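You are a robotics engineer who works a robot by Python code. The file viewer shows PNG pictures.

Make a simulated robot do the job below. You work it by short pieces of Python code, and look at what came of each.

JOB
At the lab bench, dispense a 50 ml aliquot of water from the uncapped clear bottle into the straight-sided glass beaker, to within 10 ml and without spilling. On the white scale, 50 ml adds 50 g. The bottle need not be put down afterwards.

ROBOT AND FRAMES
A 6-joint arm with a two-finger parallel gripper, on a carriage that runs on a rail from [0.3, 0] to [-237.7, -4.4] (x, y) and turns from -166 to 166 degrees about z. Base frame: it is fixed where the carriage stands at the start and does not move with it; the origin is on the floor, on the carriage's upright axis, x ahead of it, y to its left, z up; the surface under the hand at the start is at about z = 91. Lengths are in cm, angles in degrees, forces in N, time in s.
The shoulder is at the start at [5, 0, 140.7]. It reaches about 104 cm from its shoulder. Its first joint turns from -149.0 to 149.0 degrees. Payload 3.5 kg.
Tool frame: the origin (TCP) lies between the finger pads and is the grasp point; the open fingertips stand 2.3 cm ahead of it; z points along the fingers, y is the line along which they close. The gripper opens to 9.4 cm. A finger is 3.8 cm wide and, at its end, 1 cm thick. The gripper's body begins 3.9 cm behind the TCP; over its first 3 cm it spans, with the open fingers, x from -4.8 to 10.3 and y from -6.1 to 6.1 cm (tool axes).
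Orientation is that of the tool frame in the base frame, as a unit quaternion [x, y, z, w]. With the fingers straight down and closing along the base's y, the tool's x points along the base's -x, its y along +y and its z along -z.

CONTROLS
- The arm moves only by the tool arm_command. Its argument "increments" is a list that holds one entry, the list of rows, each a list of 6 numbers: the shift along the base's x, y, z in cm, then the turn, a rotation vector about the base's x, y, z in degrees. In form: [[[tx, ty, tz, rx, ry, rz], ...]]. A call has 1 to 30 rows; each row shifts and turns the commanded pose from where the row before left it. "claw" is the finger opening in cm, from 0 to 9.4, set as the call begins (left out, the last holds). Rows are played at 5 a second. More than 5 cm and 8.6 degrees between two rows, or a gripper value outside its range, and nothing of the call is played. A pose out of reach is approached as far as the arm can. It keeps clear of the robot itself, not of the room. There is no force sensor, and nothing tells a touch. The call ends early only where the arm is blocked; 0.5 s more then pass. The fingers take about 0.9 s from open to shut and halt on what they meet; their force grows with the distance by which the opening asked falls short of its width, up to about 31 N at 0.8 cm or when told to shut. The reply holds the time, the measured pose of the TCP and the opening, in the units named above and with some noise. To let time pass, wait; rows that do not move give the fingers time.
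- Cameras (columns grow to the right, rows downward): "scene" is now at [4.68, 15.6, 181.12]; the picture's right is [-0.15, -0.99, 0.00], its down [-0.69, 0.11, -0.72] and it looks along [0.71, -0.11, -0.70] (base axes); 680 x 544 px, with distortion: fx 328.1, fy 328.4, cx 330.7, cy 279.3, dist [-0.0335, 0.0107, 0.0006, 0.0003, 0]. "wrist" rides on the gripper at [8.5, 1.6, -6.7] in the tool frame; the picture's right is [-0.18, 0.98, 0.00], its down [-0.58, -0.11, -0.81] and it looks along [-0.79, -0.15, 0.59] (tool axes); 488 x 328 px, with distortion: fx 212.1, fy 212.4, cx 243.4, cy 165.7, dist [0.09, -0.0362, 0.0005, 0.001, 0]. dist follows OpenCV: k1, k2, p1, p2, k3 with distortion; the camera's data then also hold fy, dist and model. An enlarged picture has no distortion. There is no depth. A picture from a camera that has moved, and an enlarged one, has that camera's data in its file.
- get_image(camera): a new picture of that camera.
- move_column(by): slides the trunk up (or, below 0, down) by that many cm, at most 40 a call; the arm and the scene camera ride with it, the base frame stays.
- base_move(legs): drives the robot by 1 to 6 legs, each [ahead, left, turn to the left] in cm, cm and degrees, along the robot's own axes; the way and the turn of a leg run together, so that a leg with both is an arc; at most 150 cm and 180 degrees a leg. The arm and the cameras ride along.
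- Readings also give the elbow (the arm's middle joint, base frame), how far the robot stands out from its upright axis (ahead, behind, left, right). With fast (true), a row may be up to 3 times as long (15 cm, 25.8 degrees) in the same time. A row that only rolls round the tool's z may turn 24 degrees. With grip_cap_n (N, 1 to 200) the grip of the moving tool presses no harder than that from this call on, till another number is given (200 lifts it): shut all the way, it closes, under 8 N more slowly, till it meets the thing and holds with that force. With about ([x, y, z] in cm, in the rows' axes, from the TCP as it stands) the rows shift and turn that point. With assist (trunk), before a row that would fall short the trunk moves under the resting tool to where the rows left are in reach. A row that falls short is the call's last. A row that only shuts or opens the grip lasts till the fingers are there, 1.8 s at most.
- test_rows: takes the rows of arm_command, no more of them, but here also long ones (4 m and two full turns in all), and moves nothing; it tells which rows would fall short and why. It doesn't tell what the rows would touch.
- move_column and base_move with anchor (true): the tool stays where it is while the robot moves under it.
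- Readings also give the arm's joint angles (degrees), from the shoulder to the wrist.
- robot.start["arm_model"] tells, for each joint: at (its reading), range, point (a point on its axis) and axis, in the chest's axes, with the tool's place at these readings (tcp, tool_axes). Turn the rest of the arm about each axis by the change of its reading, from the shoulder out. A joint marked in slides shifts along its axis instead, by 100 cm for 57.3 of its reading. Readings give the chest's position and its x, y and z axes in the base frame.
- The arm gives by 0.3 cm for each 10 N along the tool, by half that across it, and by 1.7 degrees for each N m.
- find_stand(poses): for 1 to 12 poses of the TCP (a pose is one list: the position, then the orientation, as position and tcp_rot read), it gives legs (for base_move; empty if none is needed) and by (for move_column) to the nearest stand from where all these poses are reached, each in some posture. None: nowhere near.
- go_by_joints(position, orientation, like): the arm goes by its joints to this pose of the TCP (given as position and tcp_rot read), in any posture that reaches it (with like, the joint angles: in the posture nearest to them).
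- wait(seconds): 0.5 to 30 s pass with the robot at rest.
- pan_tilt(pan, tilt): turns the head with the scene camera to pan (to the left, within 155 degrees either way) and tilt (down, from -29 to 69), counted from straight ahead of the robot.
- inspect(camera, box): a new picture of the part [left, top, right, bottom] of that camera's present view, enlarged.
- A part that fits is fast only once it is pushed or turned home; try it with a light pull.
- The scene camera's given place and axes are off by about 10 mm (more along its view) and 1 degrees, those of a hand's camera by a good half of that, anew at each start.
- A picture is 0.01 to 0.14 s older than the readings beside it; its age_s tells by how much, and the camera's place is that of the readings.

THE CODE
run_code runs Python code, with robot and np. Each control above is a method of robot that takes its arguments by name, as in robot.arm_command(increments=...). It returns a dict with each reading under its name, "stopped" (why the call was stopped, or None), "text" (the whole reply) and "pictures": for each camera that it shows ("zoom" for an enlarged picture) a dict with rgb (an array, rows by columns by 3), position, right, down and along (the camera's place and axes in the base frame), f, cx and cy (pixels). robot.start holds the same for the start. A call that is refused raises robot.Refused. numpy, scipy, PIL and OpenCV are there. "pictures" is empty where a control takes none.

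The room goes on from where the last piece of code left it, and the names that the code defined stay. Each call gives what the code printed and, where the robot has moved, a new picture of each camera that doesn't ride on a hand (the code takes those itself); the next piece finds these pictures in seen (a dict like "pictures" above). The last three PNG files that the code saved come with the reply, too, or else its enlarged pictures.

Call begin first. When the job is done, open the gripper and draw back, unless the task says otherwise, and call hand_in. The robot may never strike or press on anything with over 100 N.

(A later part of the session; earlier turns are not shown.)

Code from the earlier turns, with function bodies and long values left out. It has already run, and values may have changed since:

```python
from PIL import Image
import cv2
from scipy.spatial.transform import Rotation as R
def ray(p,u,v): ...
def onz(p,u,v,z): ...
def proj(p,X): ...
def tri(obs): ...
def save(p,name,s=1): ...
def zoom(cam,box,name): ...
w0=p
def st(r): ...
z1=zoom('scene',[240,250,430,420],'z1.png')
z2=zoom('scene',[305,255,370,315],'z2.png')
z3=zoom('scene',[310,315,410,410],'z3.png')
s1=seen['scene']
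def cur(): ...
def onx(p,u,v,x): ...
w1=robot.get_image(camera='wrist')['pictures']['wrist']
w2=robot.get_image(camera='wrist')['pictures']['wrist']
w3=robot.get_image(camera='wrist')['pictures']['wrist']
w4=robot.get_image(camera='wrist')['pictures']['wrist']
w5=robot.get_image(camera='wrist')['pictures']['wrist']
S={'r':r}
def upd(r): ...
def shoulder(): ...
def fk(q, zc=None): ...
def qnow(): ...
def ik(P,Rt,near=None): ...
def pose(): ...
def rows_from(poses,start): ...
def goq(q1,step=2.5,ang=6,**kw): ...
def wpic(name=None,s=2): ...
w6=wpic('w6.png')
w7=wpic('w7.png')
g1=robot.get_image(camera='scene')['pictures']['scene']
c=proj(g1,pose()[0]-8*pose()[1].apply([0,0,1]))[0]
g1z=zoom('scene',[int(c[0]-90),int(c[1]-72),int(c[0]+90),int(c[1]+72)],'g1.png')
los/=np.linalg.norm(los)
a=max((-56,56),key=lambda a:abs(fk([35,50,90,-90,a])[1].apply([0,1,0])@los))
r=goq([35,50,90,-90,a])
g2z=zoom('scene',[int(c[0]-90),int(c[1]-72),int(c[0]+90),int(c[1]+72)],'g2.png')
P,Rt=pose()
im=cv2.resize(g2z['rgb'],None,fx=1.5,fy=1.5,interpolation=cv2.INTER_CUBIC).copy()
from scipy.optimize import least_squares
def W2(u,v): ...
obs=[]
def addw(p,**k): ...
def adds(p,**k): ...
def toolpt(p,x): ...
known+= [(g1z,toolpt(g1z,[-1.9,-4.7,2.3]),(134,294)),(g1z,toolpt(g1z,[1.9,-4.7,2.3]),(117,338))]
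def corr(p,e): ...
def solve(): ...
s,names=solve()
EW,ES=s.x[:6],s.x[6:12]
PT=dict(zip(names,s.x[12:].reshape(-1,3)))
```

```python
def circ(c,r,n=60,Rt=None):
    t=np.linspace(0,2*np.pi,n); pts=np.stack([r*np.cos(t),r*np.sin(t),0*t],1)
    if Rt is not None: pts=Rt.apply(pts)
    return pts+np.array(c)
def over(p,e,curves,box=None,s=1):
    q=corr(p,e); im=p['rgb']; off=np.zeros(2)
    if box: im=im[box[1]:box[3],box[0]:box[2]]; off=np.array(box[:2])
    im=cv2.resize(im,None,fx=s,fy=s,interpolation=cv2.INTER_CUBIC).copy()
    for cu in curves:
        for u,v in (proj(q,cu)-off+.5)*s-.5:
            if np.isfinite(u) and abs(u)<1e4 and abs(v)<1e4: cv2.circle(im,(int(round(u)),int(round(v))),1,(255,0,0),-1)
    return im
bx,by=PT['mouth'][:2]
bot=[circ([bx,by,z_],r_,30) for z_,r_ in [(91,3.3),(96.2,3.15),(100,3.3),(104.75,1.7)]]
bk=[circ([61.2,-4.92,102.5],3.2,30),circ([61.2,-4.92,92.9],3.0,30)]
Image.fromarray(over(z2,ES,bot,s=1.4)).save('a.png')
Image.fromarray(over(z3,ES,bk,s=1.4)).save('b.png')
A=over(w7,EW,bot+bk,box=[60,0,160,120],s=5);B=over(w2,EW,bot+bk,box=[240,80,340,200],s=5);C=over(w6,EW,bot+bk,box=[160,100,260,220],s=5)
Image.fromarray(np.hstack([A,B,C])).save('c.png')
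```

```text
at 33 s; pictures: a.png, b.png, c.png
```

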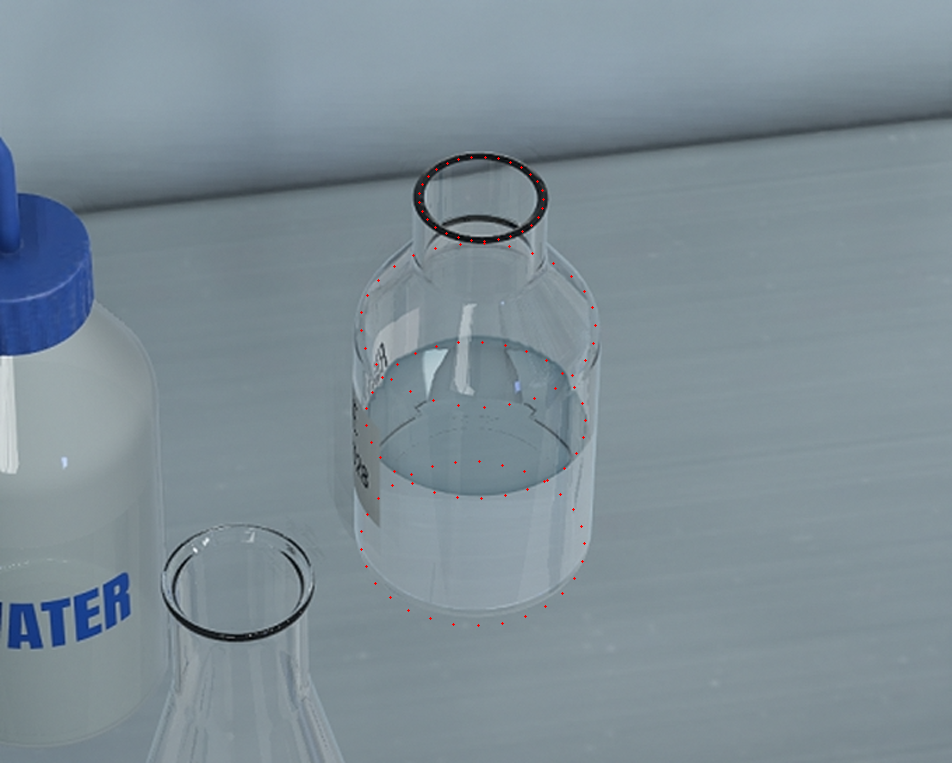

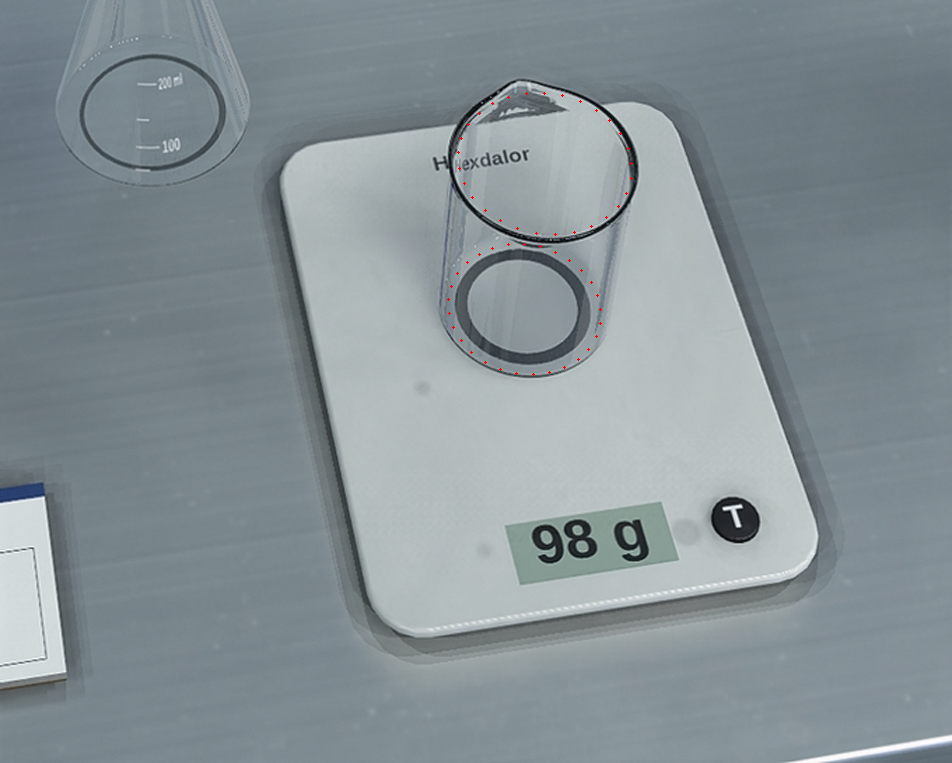

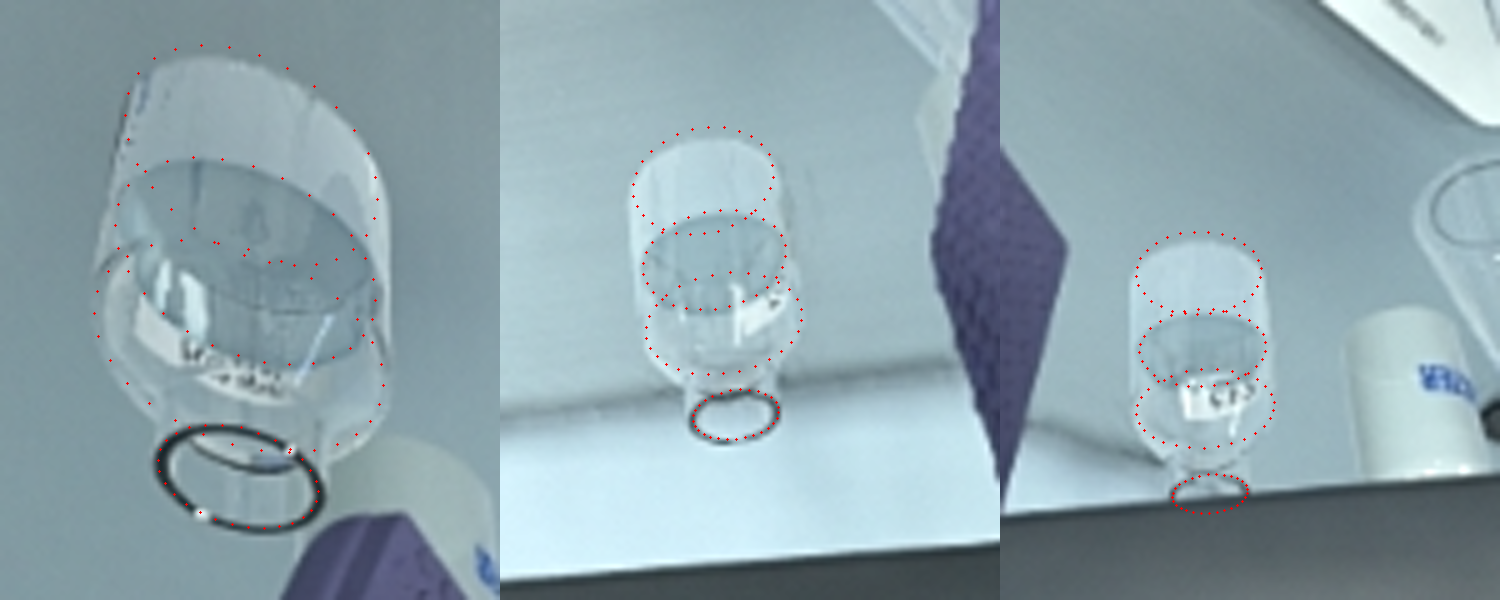

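```python
sA=zoom('scene',[330,130,450,226],'sa.png')
r=upd(robot.move_column(by=-17)); st(r)
sB0=robot.get_image(camera='scene')['pictures']['scene']
sB=zoom('scene',[330,70,450,166],'sb.png')
r=goq([20,68,90,-110,125]); st(r)
w8=wpic('w8.png')
```

```text
{'stopped': None, 'time': 35.8, 'position': [55.67, -14.5, 123.83], 'tcp_rot': [-0.131, 0.695, 0.496, 0.504], 'gripper_width': 9.41, 'joint angles': [35.0, 0.0, 2.8, 2.8, 89.9, -90.2, -56.1], 'chest position': [-0.09, 0.04, 123.79], 'robot x, y, heading': [0.31, 0.06, -0.1]}
{'stopped': None, 'time': 42.6, 'position': [69.03, -6.2, 123.67], 'tcp_rot': [0.628, 0.326, 0.327, -0.626], 'gripper_width': 9.41, 'joint angles': [20.0, 0.0, 8.1, 8.1, 89.9, -109.9, 124.9], 'chest position': [-0.09, 0.03, 123.76], 'robot x, y, heading': [0.31, 0.06, -0.1]}
at 43 s; pictures: scene, sa.png, sb.png, w8.png
```

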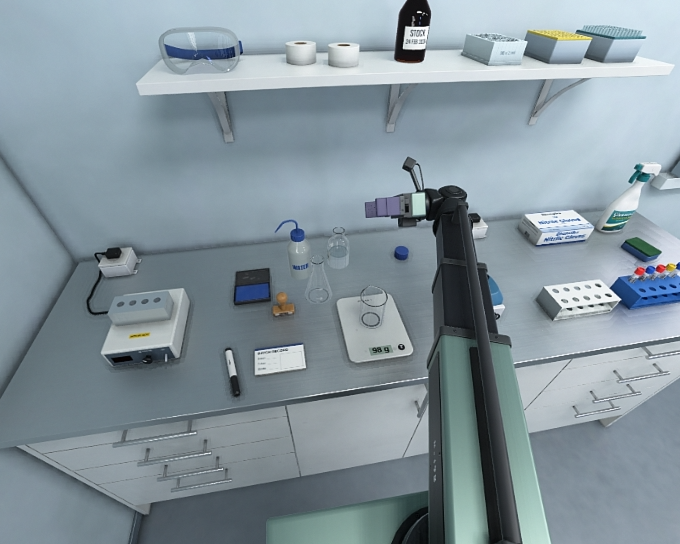

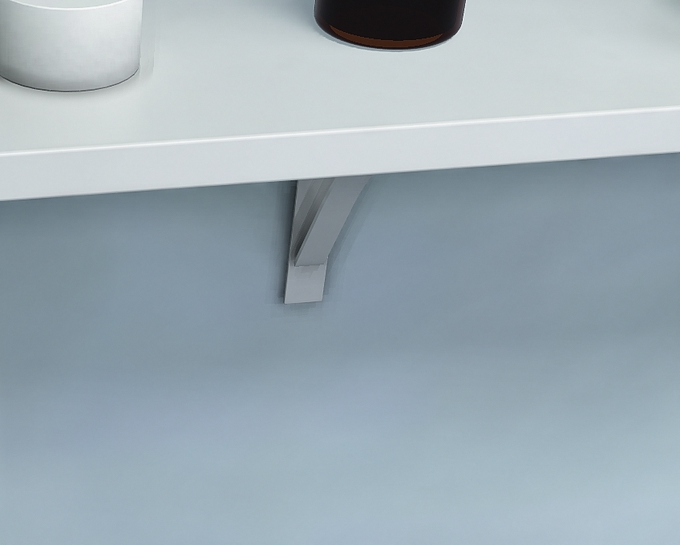

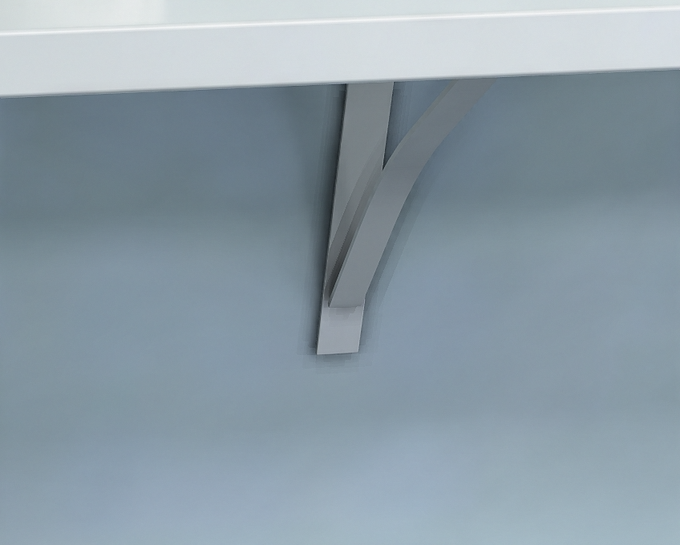

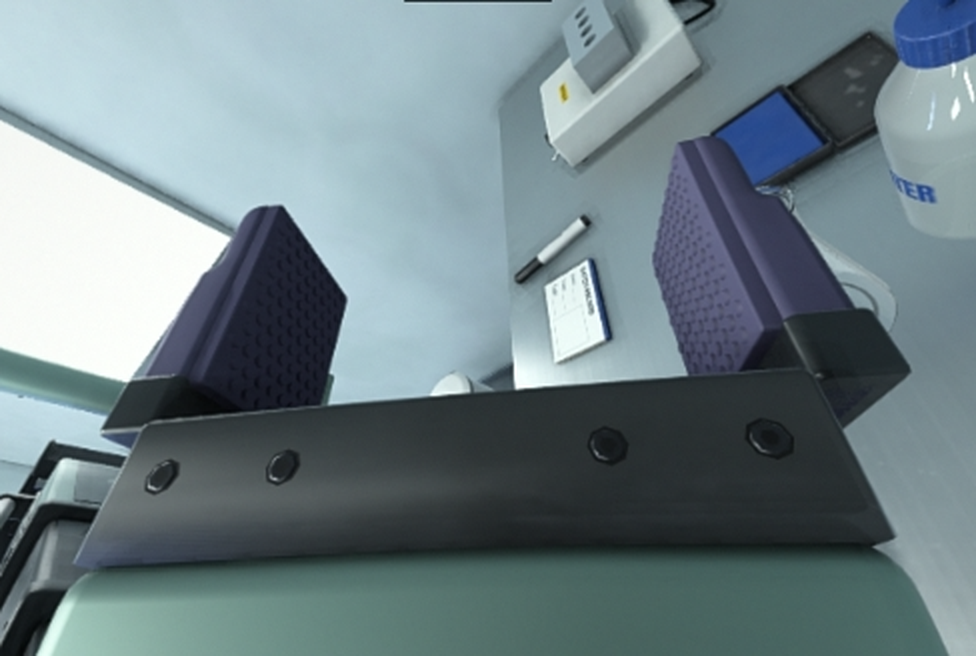

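```python
sAc,sBc=corr(sA,ES),corr(sB,ES)
print('bracket foot',tri([(sAc,303,302),(sBc,337,353)]))
s1c=corr(s1,ES); sB0c=corr(sB0,ES)
print('shelf left front low',tri([(s1c,167,177),(sB0c,138,96)]))
r=goq([20,72,90,-85,125]); 
r=goq([20,72,90,-85,-125],ang=8); 
r=goq([20,72,90,-112,-125]); st(r)
w9=wpic('w9.png')
def armlines(hw,hh,r0,r1):
    s_,h=shoulder(); q=qnow(); Ra=R.from_euler('z',h-q[0],degrees=True)
    return [s_+Ra.apply(np.array([[x,y,z_] for x in np.arange(r0,r1,2.)])) for y in (-hw,hw) for z_ in (-hh,hh)]
Image.fromarray(over(w9,EW,armlines(3.5,3.5,10,66),box=[300,40,488,328],s=3)).save('a.png')
sC=robot.get_image(camera='scene')['pictures']['scene']
Image.fromarray(over(sC,ES,armlines(3.5,3.5,10,66),box=[380,150,560,450],s=3)).save('b.png')
```

```text
bracket foot (array([104.49, -17.95, 128.01]), [0.0206085412426809, 0.02060854124269856])
shelf left front low (array([ 79.67,  41.89, 146.65]), [0.022902577405766757, 0.022902577405757716])
{'stopped': None, 'time': 53.3, 'position': [72.22, -7.45, 123.68], 'tcp_rot': [0.635, -0.316, -0.337, -0.619], 'gripper_width': 9.41, 'joint angles': [19.9, 0.0, 9.2, 9.2, 89.6, -112.0, -125.2], 'chest position': [-0.03, 0.02, 123.76], 'robot x, y, heading': [0.31, 0.06, -0.1]}
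at 53 s; pictures: scene, w9.png, a.png, b.png
```

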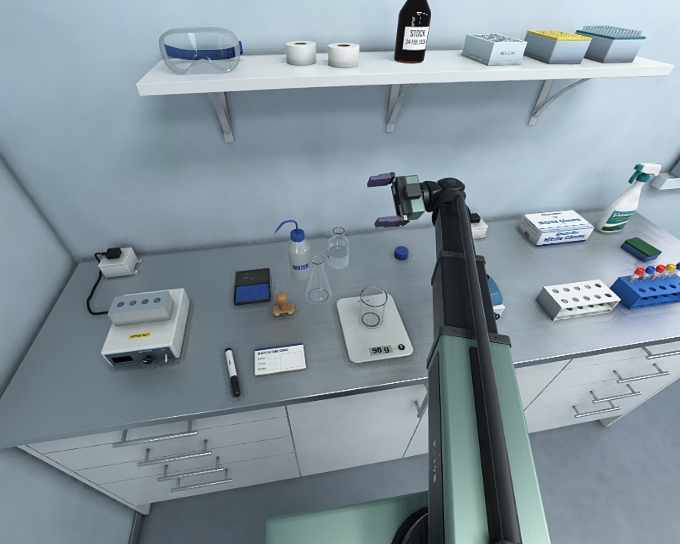

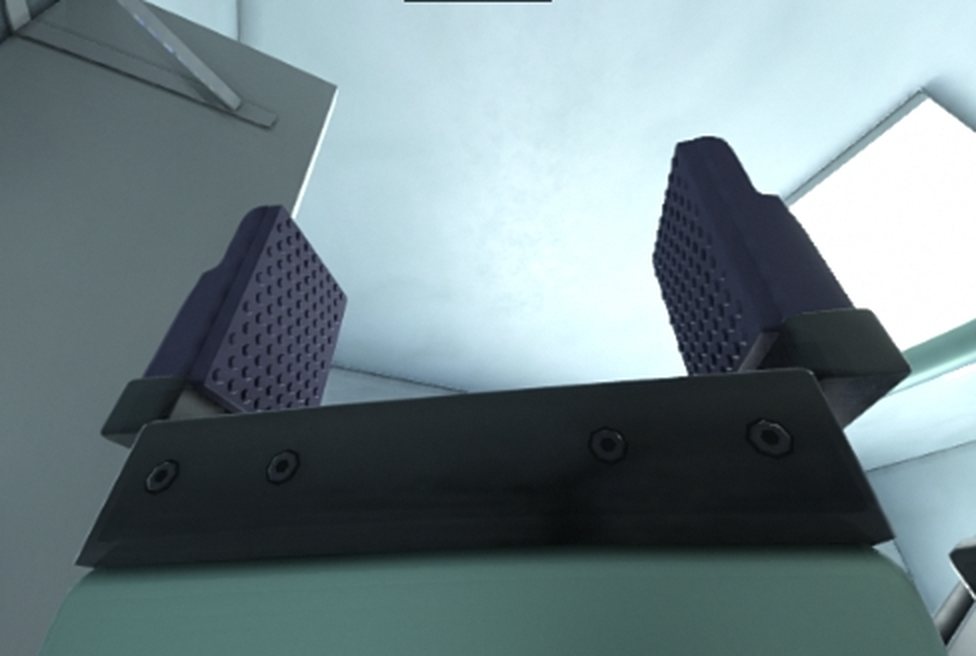

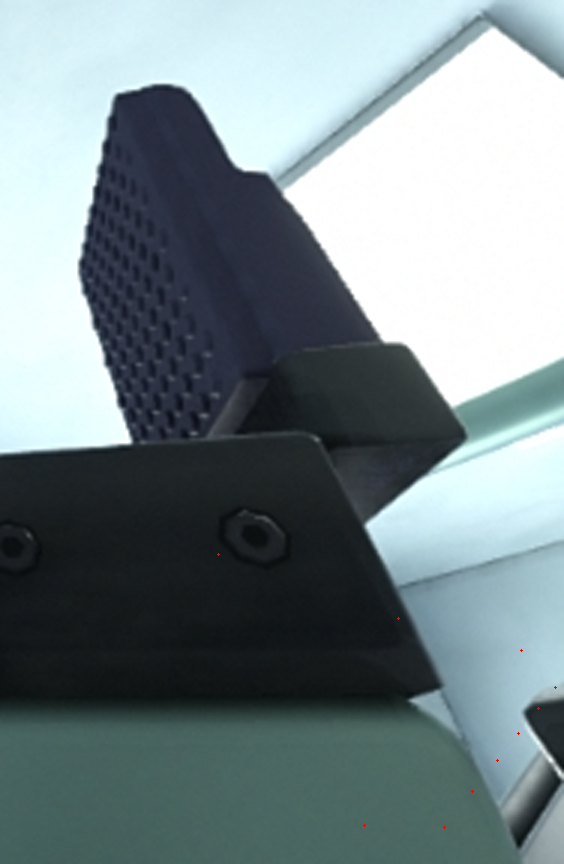

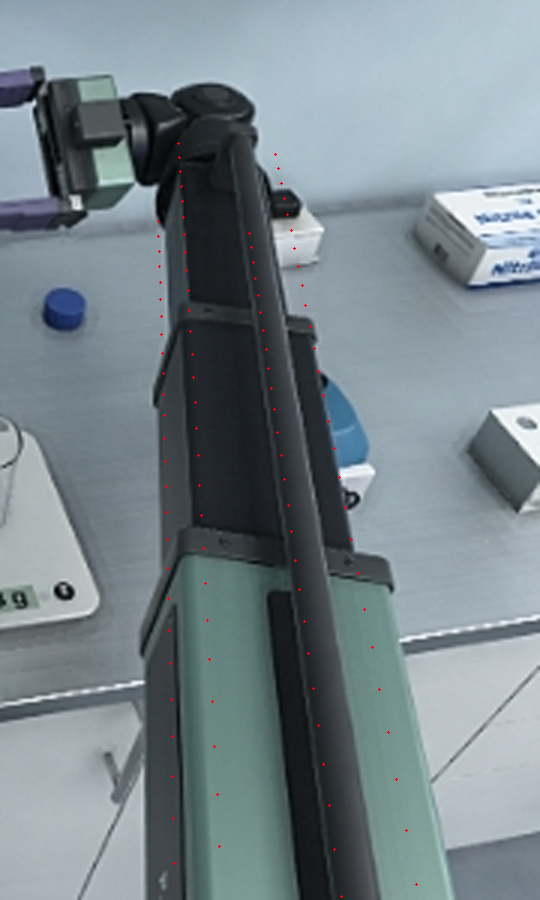

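```python
sD=zoom('scene',[420,225,500,289],'a.png')
s_,h=shoulder(); q=qnow(); Ra=R.from_euler('z',h-q[0],degrees=True)
def armpt(x,y,z_): return s_+Ra.apply([x,y,z_])
sCc=corr(sC,ES)
def c3(u,v): return np.array([(u+.5)/3-.5+380,(v+.5)/3-.5+150])
def res(x):
    r_,hw,ht,hb=x
    return np.concatenate([proj(sCc,armpt(r_,hw,ht))[0]-c3(180,318),proj(sCc,armpt(r_,-hw,ht))[0]-c3(317,336),proj(sCc,armpt(r_,hw,-hb))[0]-c3(155,404)])
f=least_squares(res,[50,4,4,4]); print(f.x,f.fun)
def grasp_pose(psi,p,t,s_off,back=0):
    hdir=np.array([np.cos(np.radians(psi)),np.sin(np.radians(psi)),0]); up=np.array([0,0,1.]); pr=np.radians(p)
    zt=hdir*np.cos(pr)-up*np.sin(pr); xt=hdir*np.sin(pr)+up*np.cos(pr); yt=np.cross(zt,xt)
    return np.array([bx,by,91+t])-hdir*(s_off+back),R.from_matrix(np.array([xt,yt,zt]).T)
for psi in (70,80,90):
    for back in (0,8):
        print(psi,back,ik(*grasp_pose(psi,40,7.5,1.3,back),near=np.array([10,80,60,-90,90])))
```

```text
[43.48  3.95  3.22  4.03] [ 0.17 -0.02 -0.01  0.06 -0.18 -0.05]
70 0 (array([  9.75,  79.2 ,  49.55, -82.24,  96.56]), np.float64(109.55594688660847))
70 8 (array([ 15.53,  78.19,  49.92, -86.66,  92.81]), np.float64(109.55594688660847))
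80 0 (array([  9.91,  81.72,  50.  , -90.01,  89.99]), np.float64(109.55594688660847))
80 8 (array([ 15.5 ,  82.11,  49.86, -94.29,  86.39]), np.float64(109.55594688660847))
90 0 (array([  9.76,  84.23,  49.58, -97.54,  83.62]), np.float64(109.55594688660847))
90 8 (array([  15.02,   85.96,   49.  , -101.53,   80.15]), np.float64(109.55594688660847))
at 53 s; pictures: a.png
```

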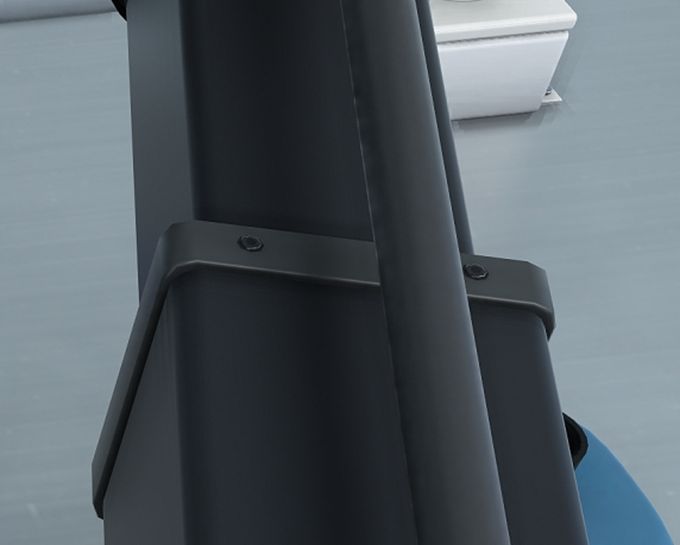

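```python
r=goq([20,72,90,-88,-125]); 
r=goq([20,72,90,-88,86],ang=8); 
qpre,zc=ik(*grasp_pose(80,40,7.5,1.3,8),near=np.array([10,80,60,-90,90]))
r=goq(qpre); st(r)
def bottle_curves(c=None):
    c=[bx,by] if c is None else c
    return [circ([c[0],c[1],z_],r_,30) for z_,r_ in [(91.2,3.4),(96.2,3.2),(100,3.45),(104.75,1.7)]]
w10=wpic(); Image.fromarray(over(w10,EW,bottle_curves(),s=2)).save('w.png')
```

```text
{'stopped': None, 'time': 62.9, 'position': [86.59, -9.18, 112.73], 'tcp_rot': [0.691, 0.586, 0.325, -0.272], 'gripper_width': 9.41, 'joint angles': [15.6, 0.0, 12.1, 12.1, 50.0, -94.5, 85.9], 'chest position': [0.08, 0.03, 123.67], 'robot x, y, heading': [0.31, 0.06, -0.1]}
at 63 s; pictures: scene, w.png
```

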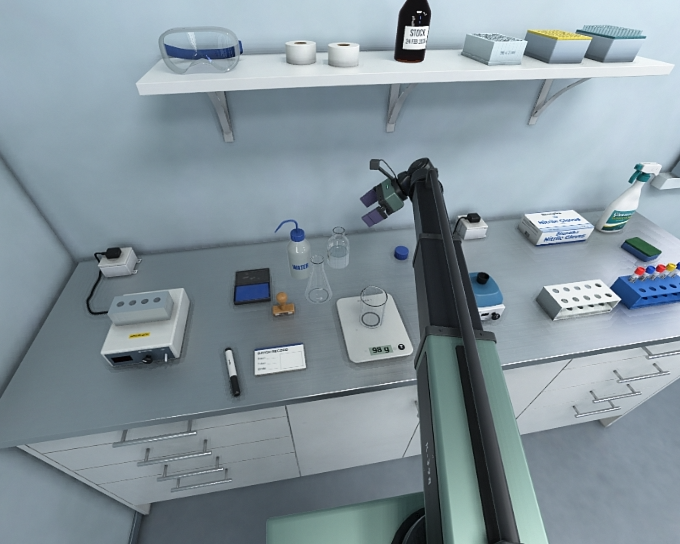

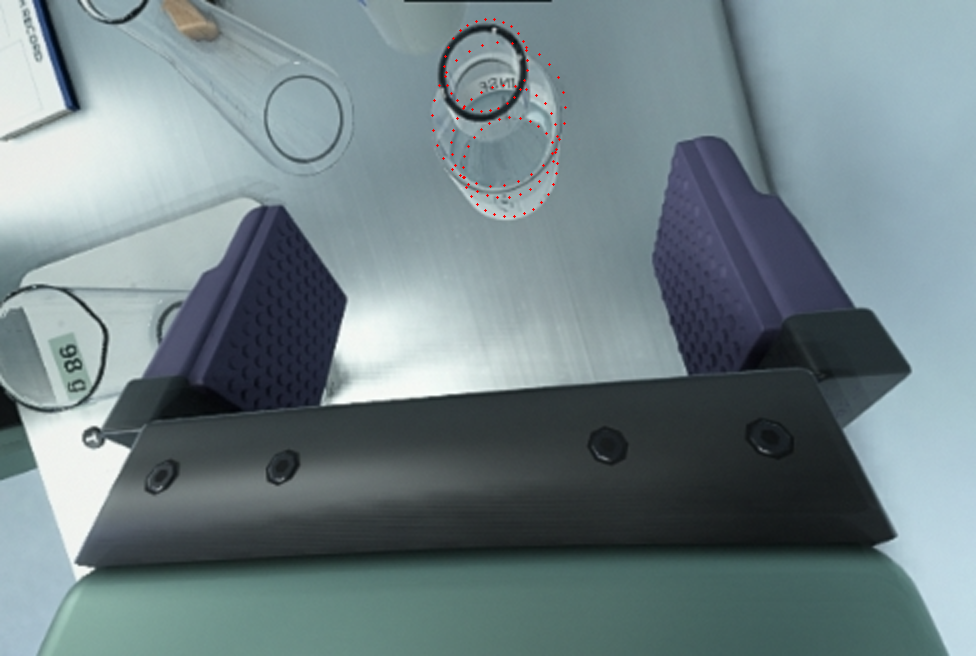

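```python
addw(w10,mouth=(483,72),fring=(304,118))
def column_to(z_):
    r=upd(robot.move_column(by=float(z_-S['r']['chest position'][2])))
    if r['stopped']: print(r['text'])
    return r
r=column_to(115); st(r)
w11=wpic(); Image.fromarray(over(w11,EW,bottle_curves(),s=2)).save('w11.png')
r=column_to(109.55); st(r)
w12=wpic(); Image.fromarray(over(w12,EW,bottle_curves(),s=2)).save('w12.png')
z=zoom('scene',[290,160,470,304],'z.png')
```

```text
{'stopped': None, 'time': 64.4, 'position': [86.45, -9.04, 104.02], 'tcp_rot': [0.69, 0.586, 0.325, -0.272], 'gripper_width': 9.41, 'joint angles': [15.6, 0.0, 12.1, 12.1, 50.0, -94.5, 85.9], 'chest position': [-0.06, 0.01, 115.05], 'robot x, y, heading': [0.31, 0.06, -0.1]}
{'stopped': None, 'time': 65.4, 'position': [86.5, -9.14, 98.35], 'tcp_rot': [0.69, 0.586, 0.325, -0.272], 'gripper_width': 9.41, 'joint angles': [15.6, 0.0, 12.1, 12.1, 50.0, -94.5, 85.9], 'chest position': [0.05, -0.08, 109.31], 'robot x, y, heading': [0.31, 0.06, -0.1]}
at 65 s; pictures: scene, w11.png, w12.png, z.png
```

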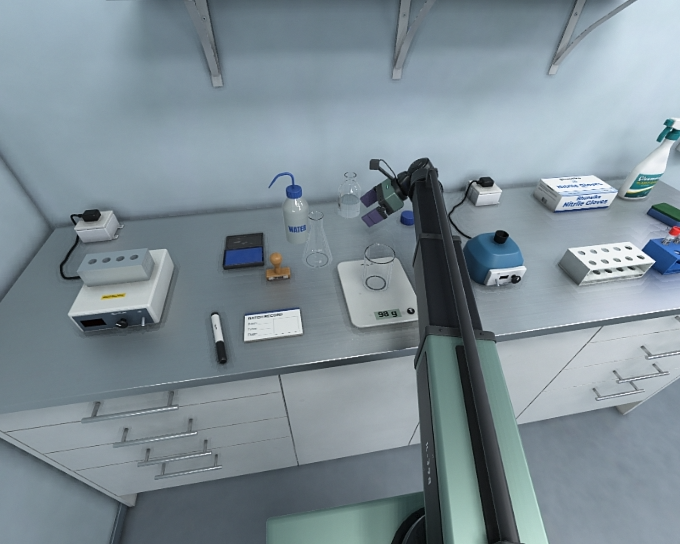

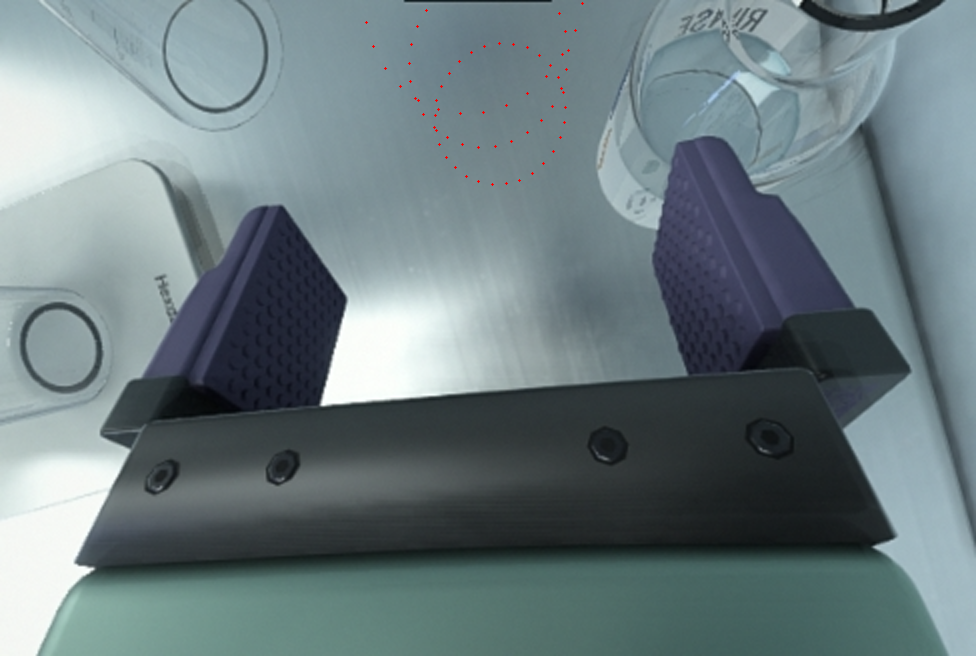

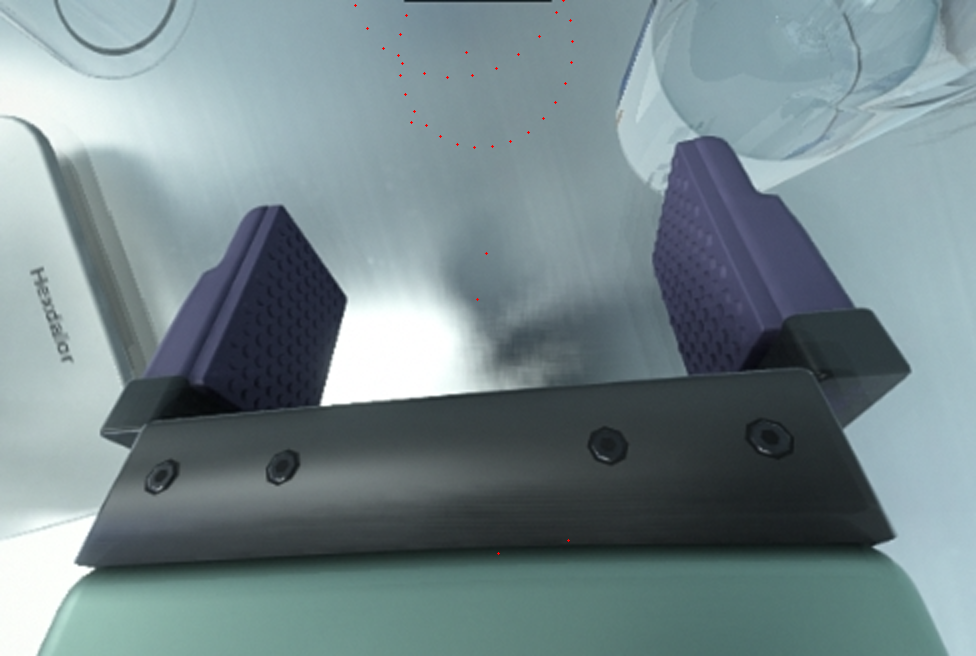

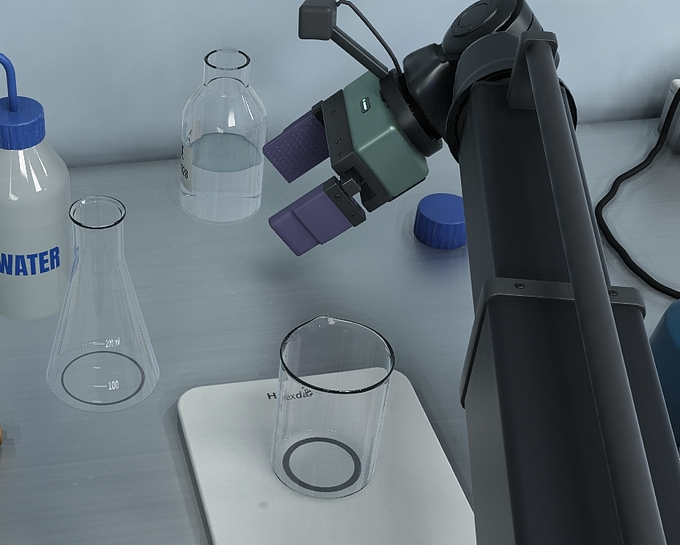

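```python
zA=z
r=upd(robot.wait(seconds=2))
zB=zoom('scene',[315,160,395,224],'zb.png')
zc_=corr(zA,ES)
print('flask ring',onz(zc_,103,377,91.11),'beaker ring',onz(zc_,322,464,92.79),'flask mouth',onz(zc_,97,212,105.48))
m=onz(zc_,227,59,104.75); print('mouth',m)
Image.fromarray(over(zB,ES,bottle_curves(m),s=1.3)).save('zb.png')
w13=wpic()
Image.fromarray(np.vstack([over(w11,EW,bottle_curves(m),box=[200,0,488,150],s=3),over(w13,EW,bottle_curves(m),box=[200,0,488,150],s=3)])).save('w.png')
```

```text
flask ring [74.22  8.4  91.11] beaker ring [61.38 -4.86 92.79] flask mouth [ 74.07   8.46 105.48]
mouth [ 95.65  -4.34 104.75]
at 67 s; pictures: scene, zb.png, w.png
```

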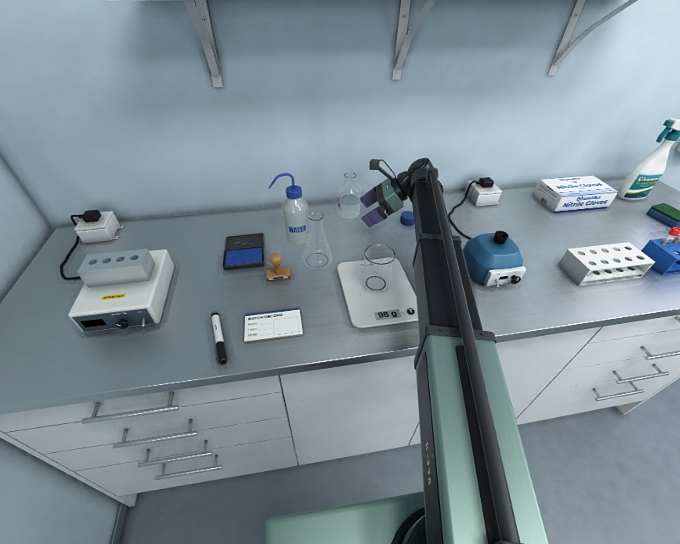

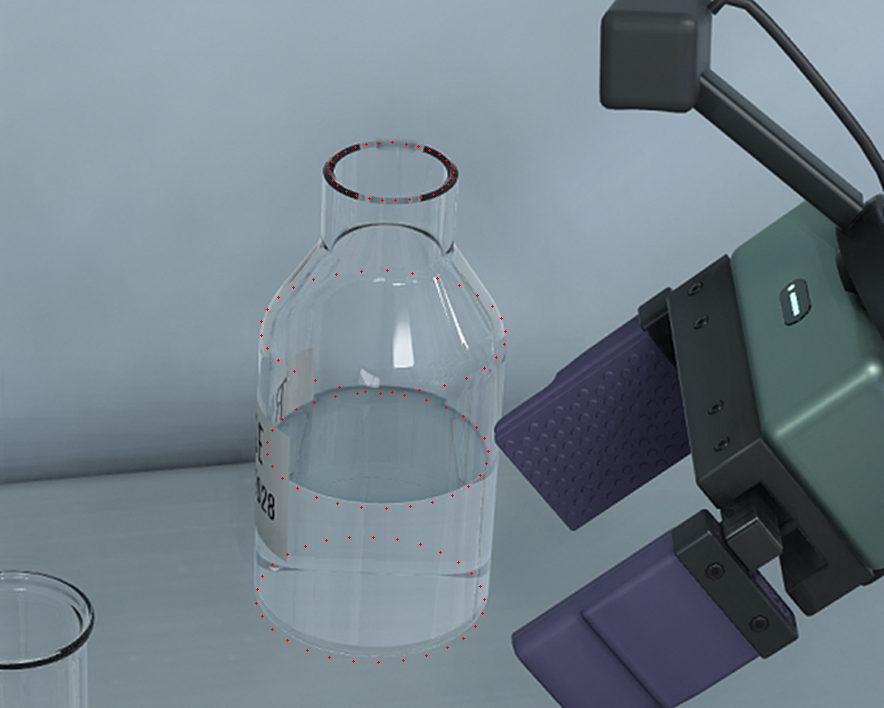

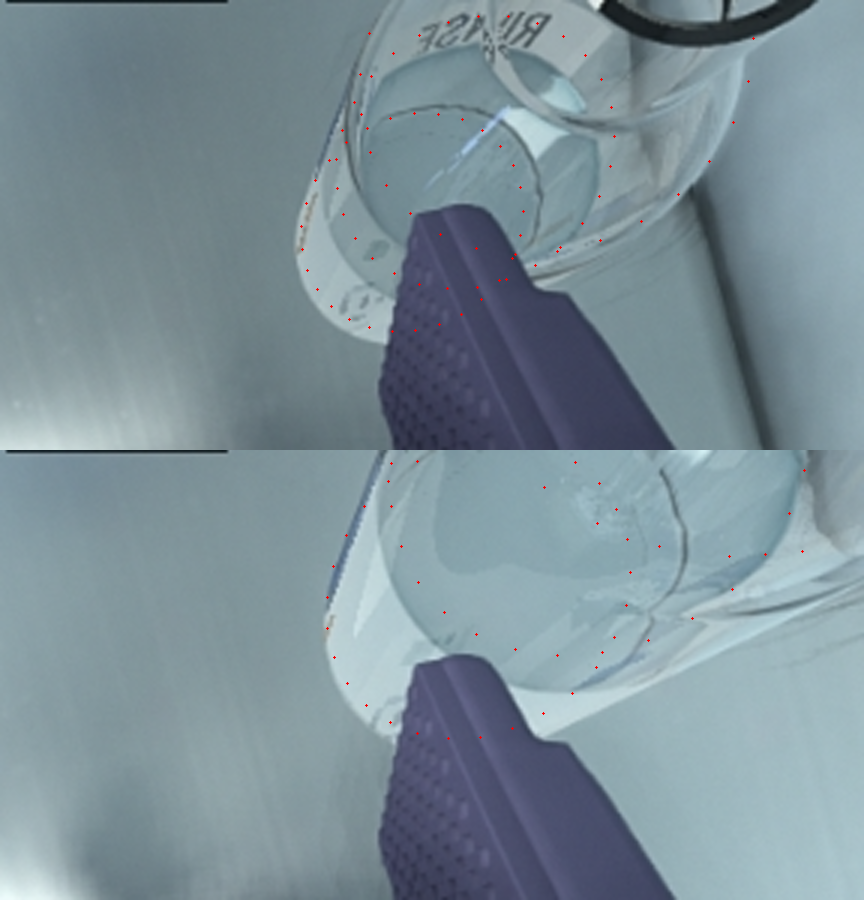

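```python
def gol(P1,R1=None,step=1.5,ang=4,**kw):
    P0,Ra=fk(qnow()); R1=Ra if R1 is None else R1
    q1,_=ik(P1,R1,near=qnow()); return goq(q1,step=step,ang=ang,**kw)
bx,by=m[:2]
P,Rt=pose()
r=gol(P+np.array([-1,-5,0])); st(r)
qpre,zc=ik(*grasp_pose(65,40,7.5,1.3,8),near=qnow()); print(qpre,ik(*grasp_pose(65,40,7.5,1.3,0),near=qnow()))
r=goq(qpre,step=1.5); st(r)
w14=wpic(); Image.fromarray(over(w14,EW,bottle_curves(),s=2)).save('w.png')
zB=zoom('scene',[315,150,435,246],'zb.png'); Image.fromarray(over(zB,ES,bottle_curves(),s=1.3)).save('zb.png')
```

```text
{'stopped': None, 'time': 68.9, 'position': [85.39, -13.99, 98.48], 'tcp_rot': [0.69, 0.586, 0.325, -0.272], 'gripper_width': 9.41, 'joint angles': [19.0, 0.0, 12.2, 12.2, 49.7, -97.1, 83.7], 'chest position': [-0.05, 0.11, 109.57], 'robot x, y, heading': [0.31, 0.06, -0.1]}
[ 16.89  84.91  49.72 -83.88  95.17] (array([ 11.63,  86.39,  49.24, -79.87,  98.62]), np.float64(109.55594688660848))
{'stopped': None, 'time': 70.5, 'position': [91.96, -12.69, 98.36], 'tcp_rot': [0.765, 0.488, 0.354, -0.228], 'gripper_width': 9.41, 'joint angles': [16.9, 0.0, 12.9, 12.9, 49.4, -84.1, 95.3], 'chest position': [0.06, -0.0, 109.58], 'robot x, y, heading': [0.31, 0.06, -0.1]}
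at 71 s; pictures: scene, w.png, zb.png
```

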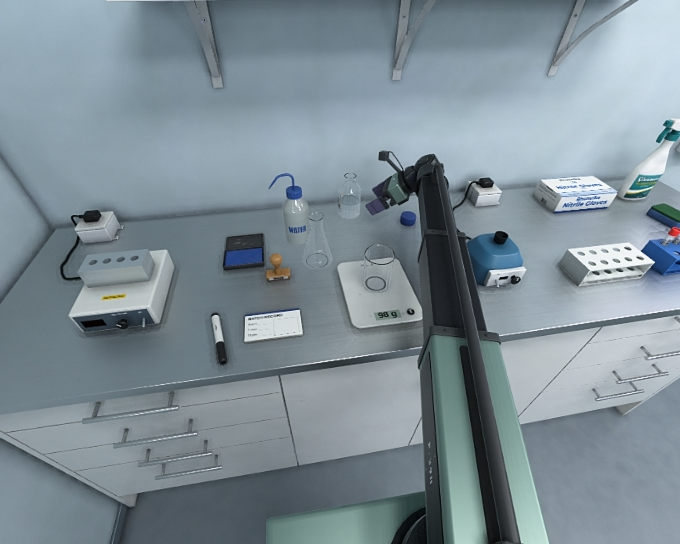

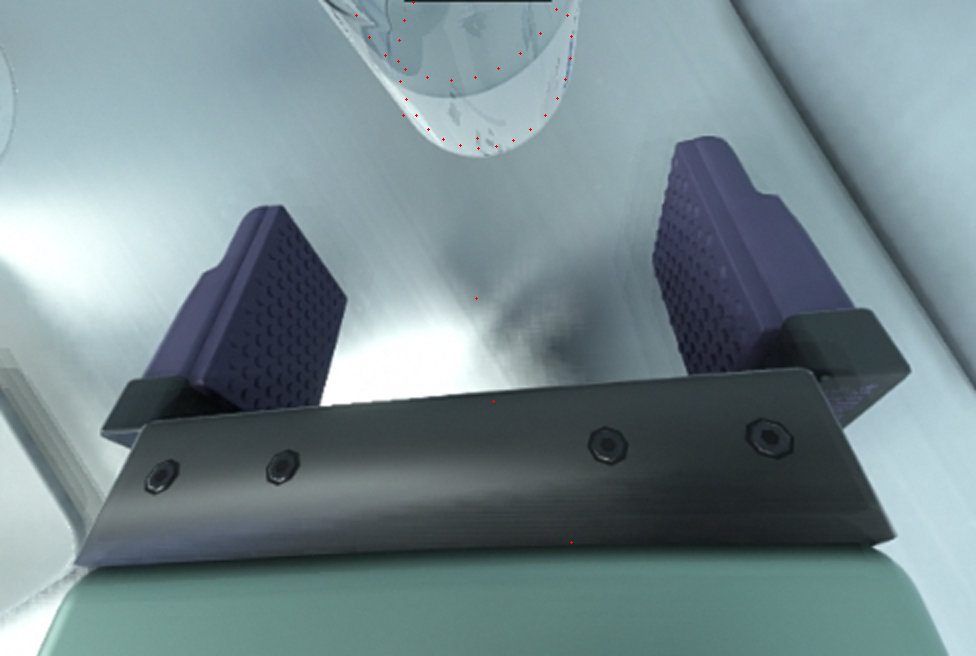

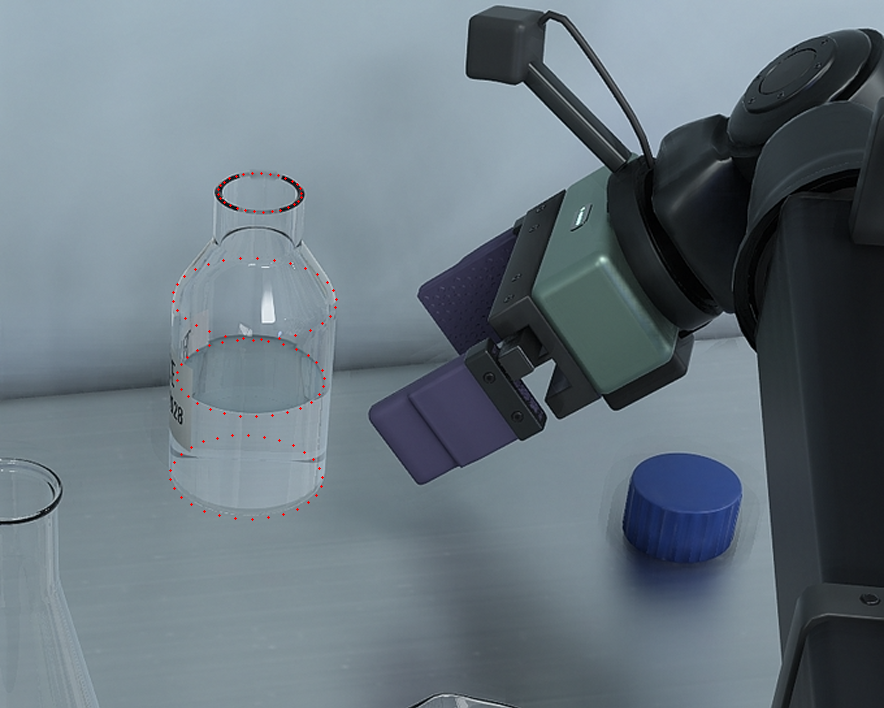

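```python
r=gol(*grasp_pose(65,40,7.5,1.3,4.5),step=1.0); st(r)
w15=wpic(); Image.fromarray(over(w15,EW,bottle_curves(),s=2)).save('w15.png')
r=gol(*grasp_pose(65,40,7.5,1.3,2),step=0.8); st(r)
w16=wpic(); Image.fromarray(over(w16,EW,bottle_curves(),s=2)).save('w16.png')
zB=zoom('scene',[315,150,415,230],'zb.png'); Image.fromarray(over(zB,ES,bottle_curves(),s=1.3)).save('zb.png')
```

```text
{'stopped': None, 'time': 71.7, 'position': [93.29, -9.45, 98.45], 'tcp_rot': [0.765, 0.485, 0.36, -0.226], 'gripper_width': 9.41, 'joint angles': [14.6, 0.0, 13.0, 13.0, 49.8, -81.7, 96.8], 'chest position': [-0.04, -0.0, 109.42], 'robot x, y, heading': [0.31, 0.06, -0.1]}
{'stopped': None, 'time': 73.1, 'position': [94.42, -7.08, 98.46], 'tcp_rot': [0.763, 0.49, 0.355, -0.226], 'gripper_width': 9.41, 'joint angles': [12.7, 0.0, 13.2, 13.2, 49.2, -80.7, 97.7], 'chest position': [0.03, -0.04, 109.51], 'robot x, y, heading': [0.31, 0.06, -0.1]}
at 73 s; pictures: scene, w15.png, w16.png, zb.png
```

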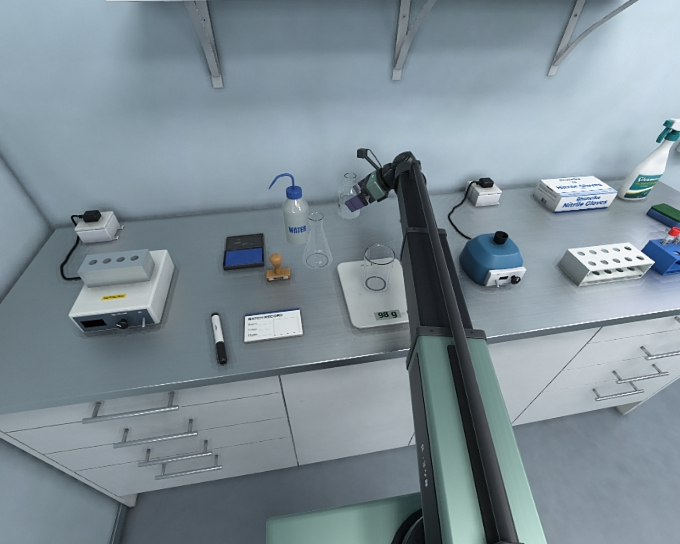

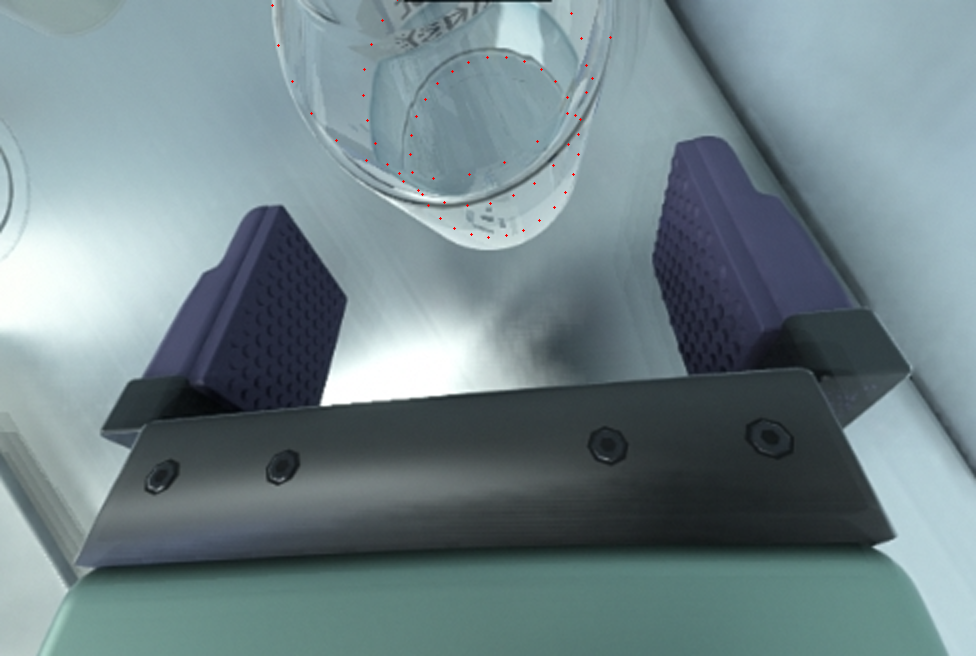

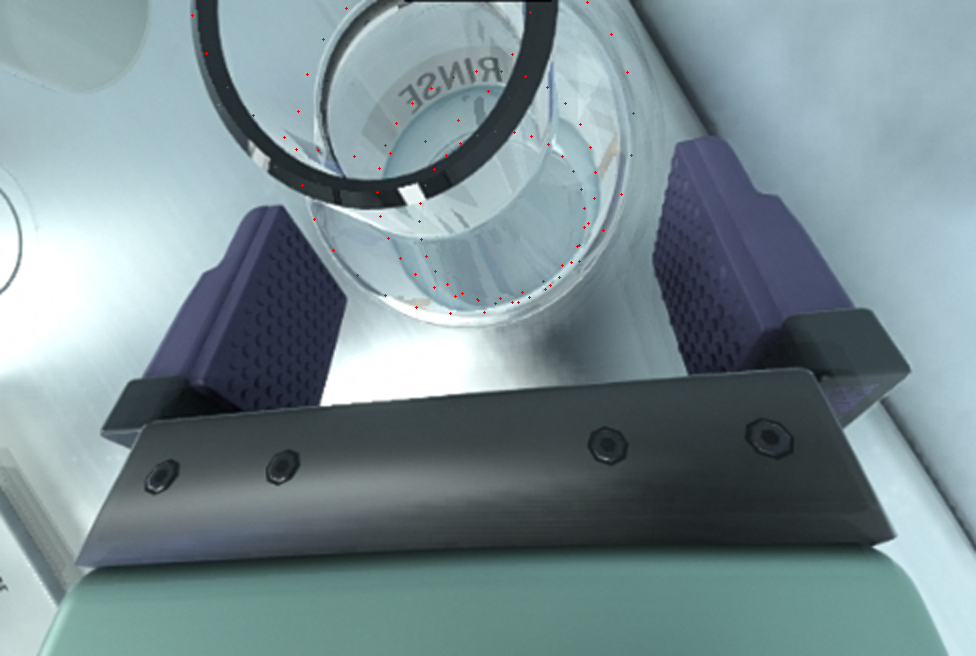

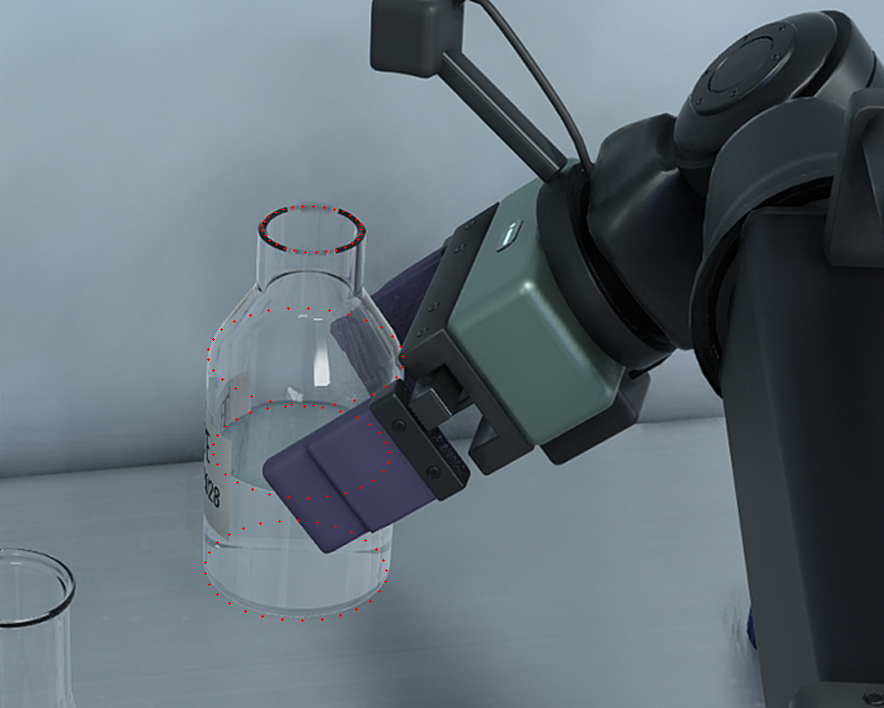

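```python
r=gol(*grasp_pose(65,40,7.5,1.4,0),step=0.5); st(r)
w17=wpic(); Image.fromarray(over(w17,EW,bottle_curves(),s=2)).save('w17.png')
r=upd(robot.arm_command(increments=[[[0,0,0,0,0,0]]*3],claw=7.6)); st(r)
r=upd(robot.arm_command(increments=[[[0,0,0,0,0,0]]*6],claw=0)); st(r)
w18=wpic(); Image.fromarray(over(w18,EW,bottle_curves(),s=2)).save('w18.png')
zB=zoom('scene',[315,150,415,230],'zb.png'); zB['pose']=pose(); Image.fromarray(over(zB,ES,bottle_curves(),s=1.3)).save('zb.png')
```

```text
{'stopped': None, 'time': 74.1, 'position': [94.87, -5.54, 98.41], 'tcp_rot': [0.763, 0.486, 0.357, -0.231], 'gripper_width': 9.41, 'joint angles': [11.7, 0.0, 13.3, 13.3, 49.6, -80.3, 98.7], 'chest position': [-0.01, -0.1, 109.49], 'robot x, y, heading': [0.31, 0.06, -0.1]}
{'stopped': None, 'time': 75.3, 'position': [94.87, -5.55, 98.43], 'tcp_rot': [0.764, 0.488, 0.354, -0.228], 'gripper_width': 7.57, 'joint angles': [11.7, 0.0, 13.3, 13.3, 49.1, -80.2, 98.7], 'chest position': [0.13, -0.04, 109.56], 'robot x, y, heading': [0.31, 0.06, -0.1]}
{'stopped': None, 'time': 77.1, 'position': [94.86, -5.54, 98.42], 'tcp_rot': [0.764, 0.488, 0.354, -0.228], 'gripper_width': 6.85, 'joint angles': [11.7, 0.0, 13.3, 13.3, 49.1, -80.3, 98.7], 'chest position': [0.13, -0.04, 109.56], 'robot x, y, heading': [0.31, 0.06, -0.1]}
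at 77 s; pictures: scene, w17.png, w18.png, zb.png
```

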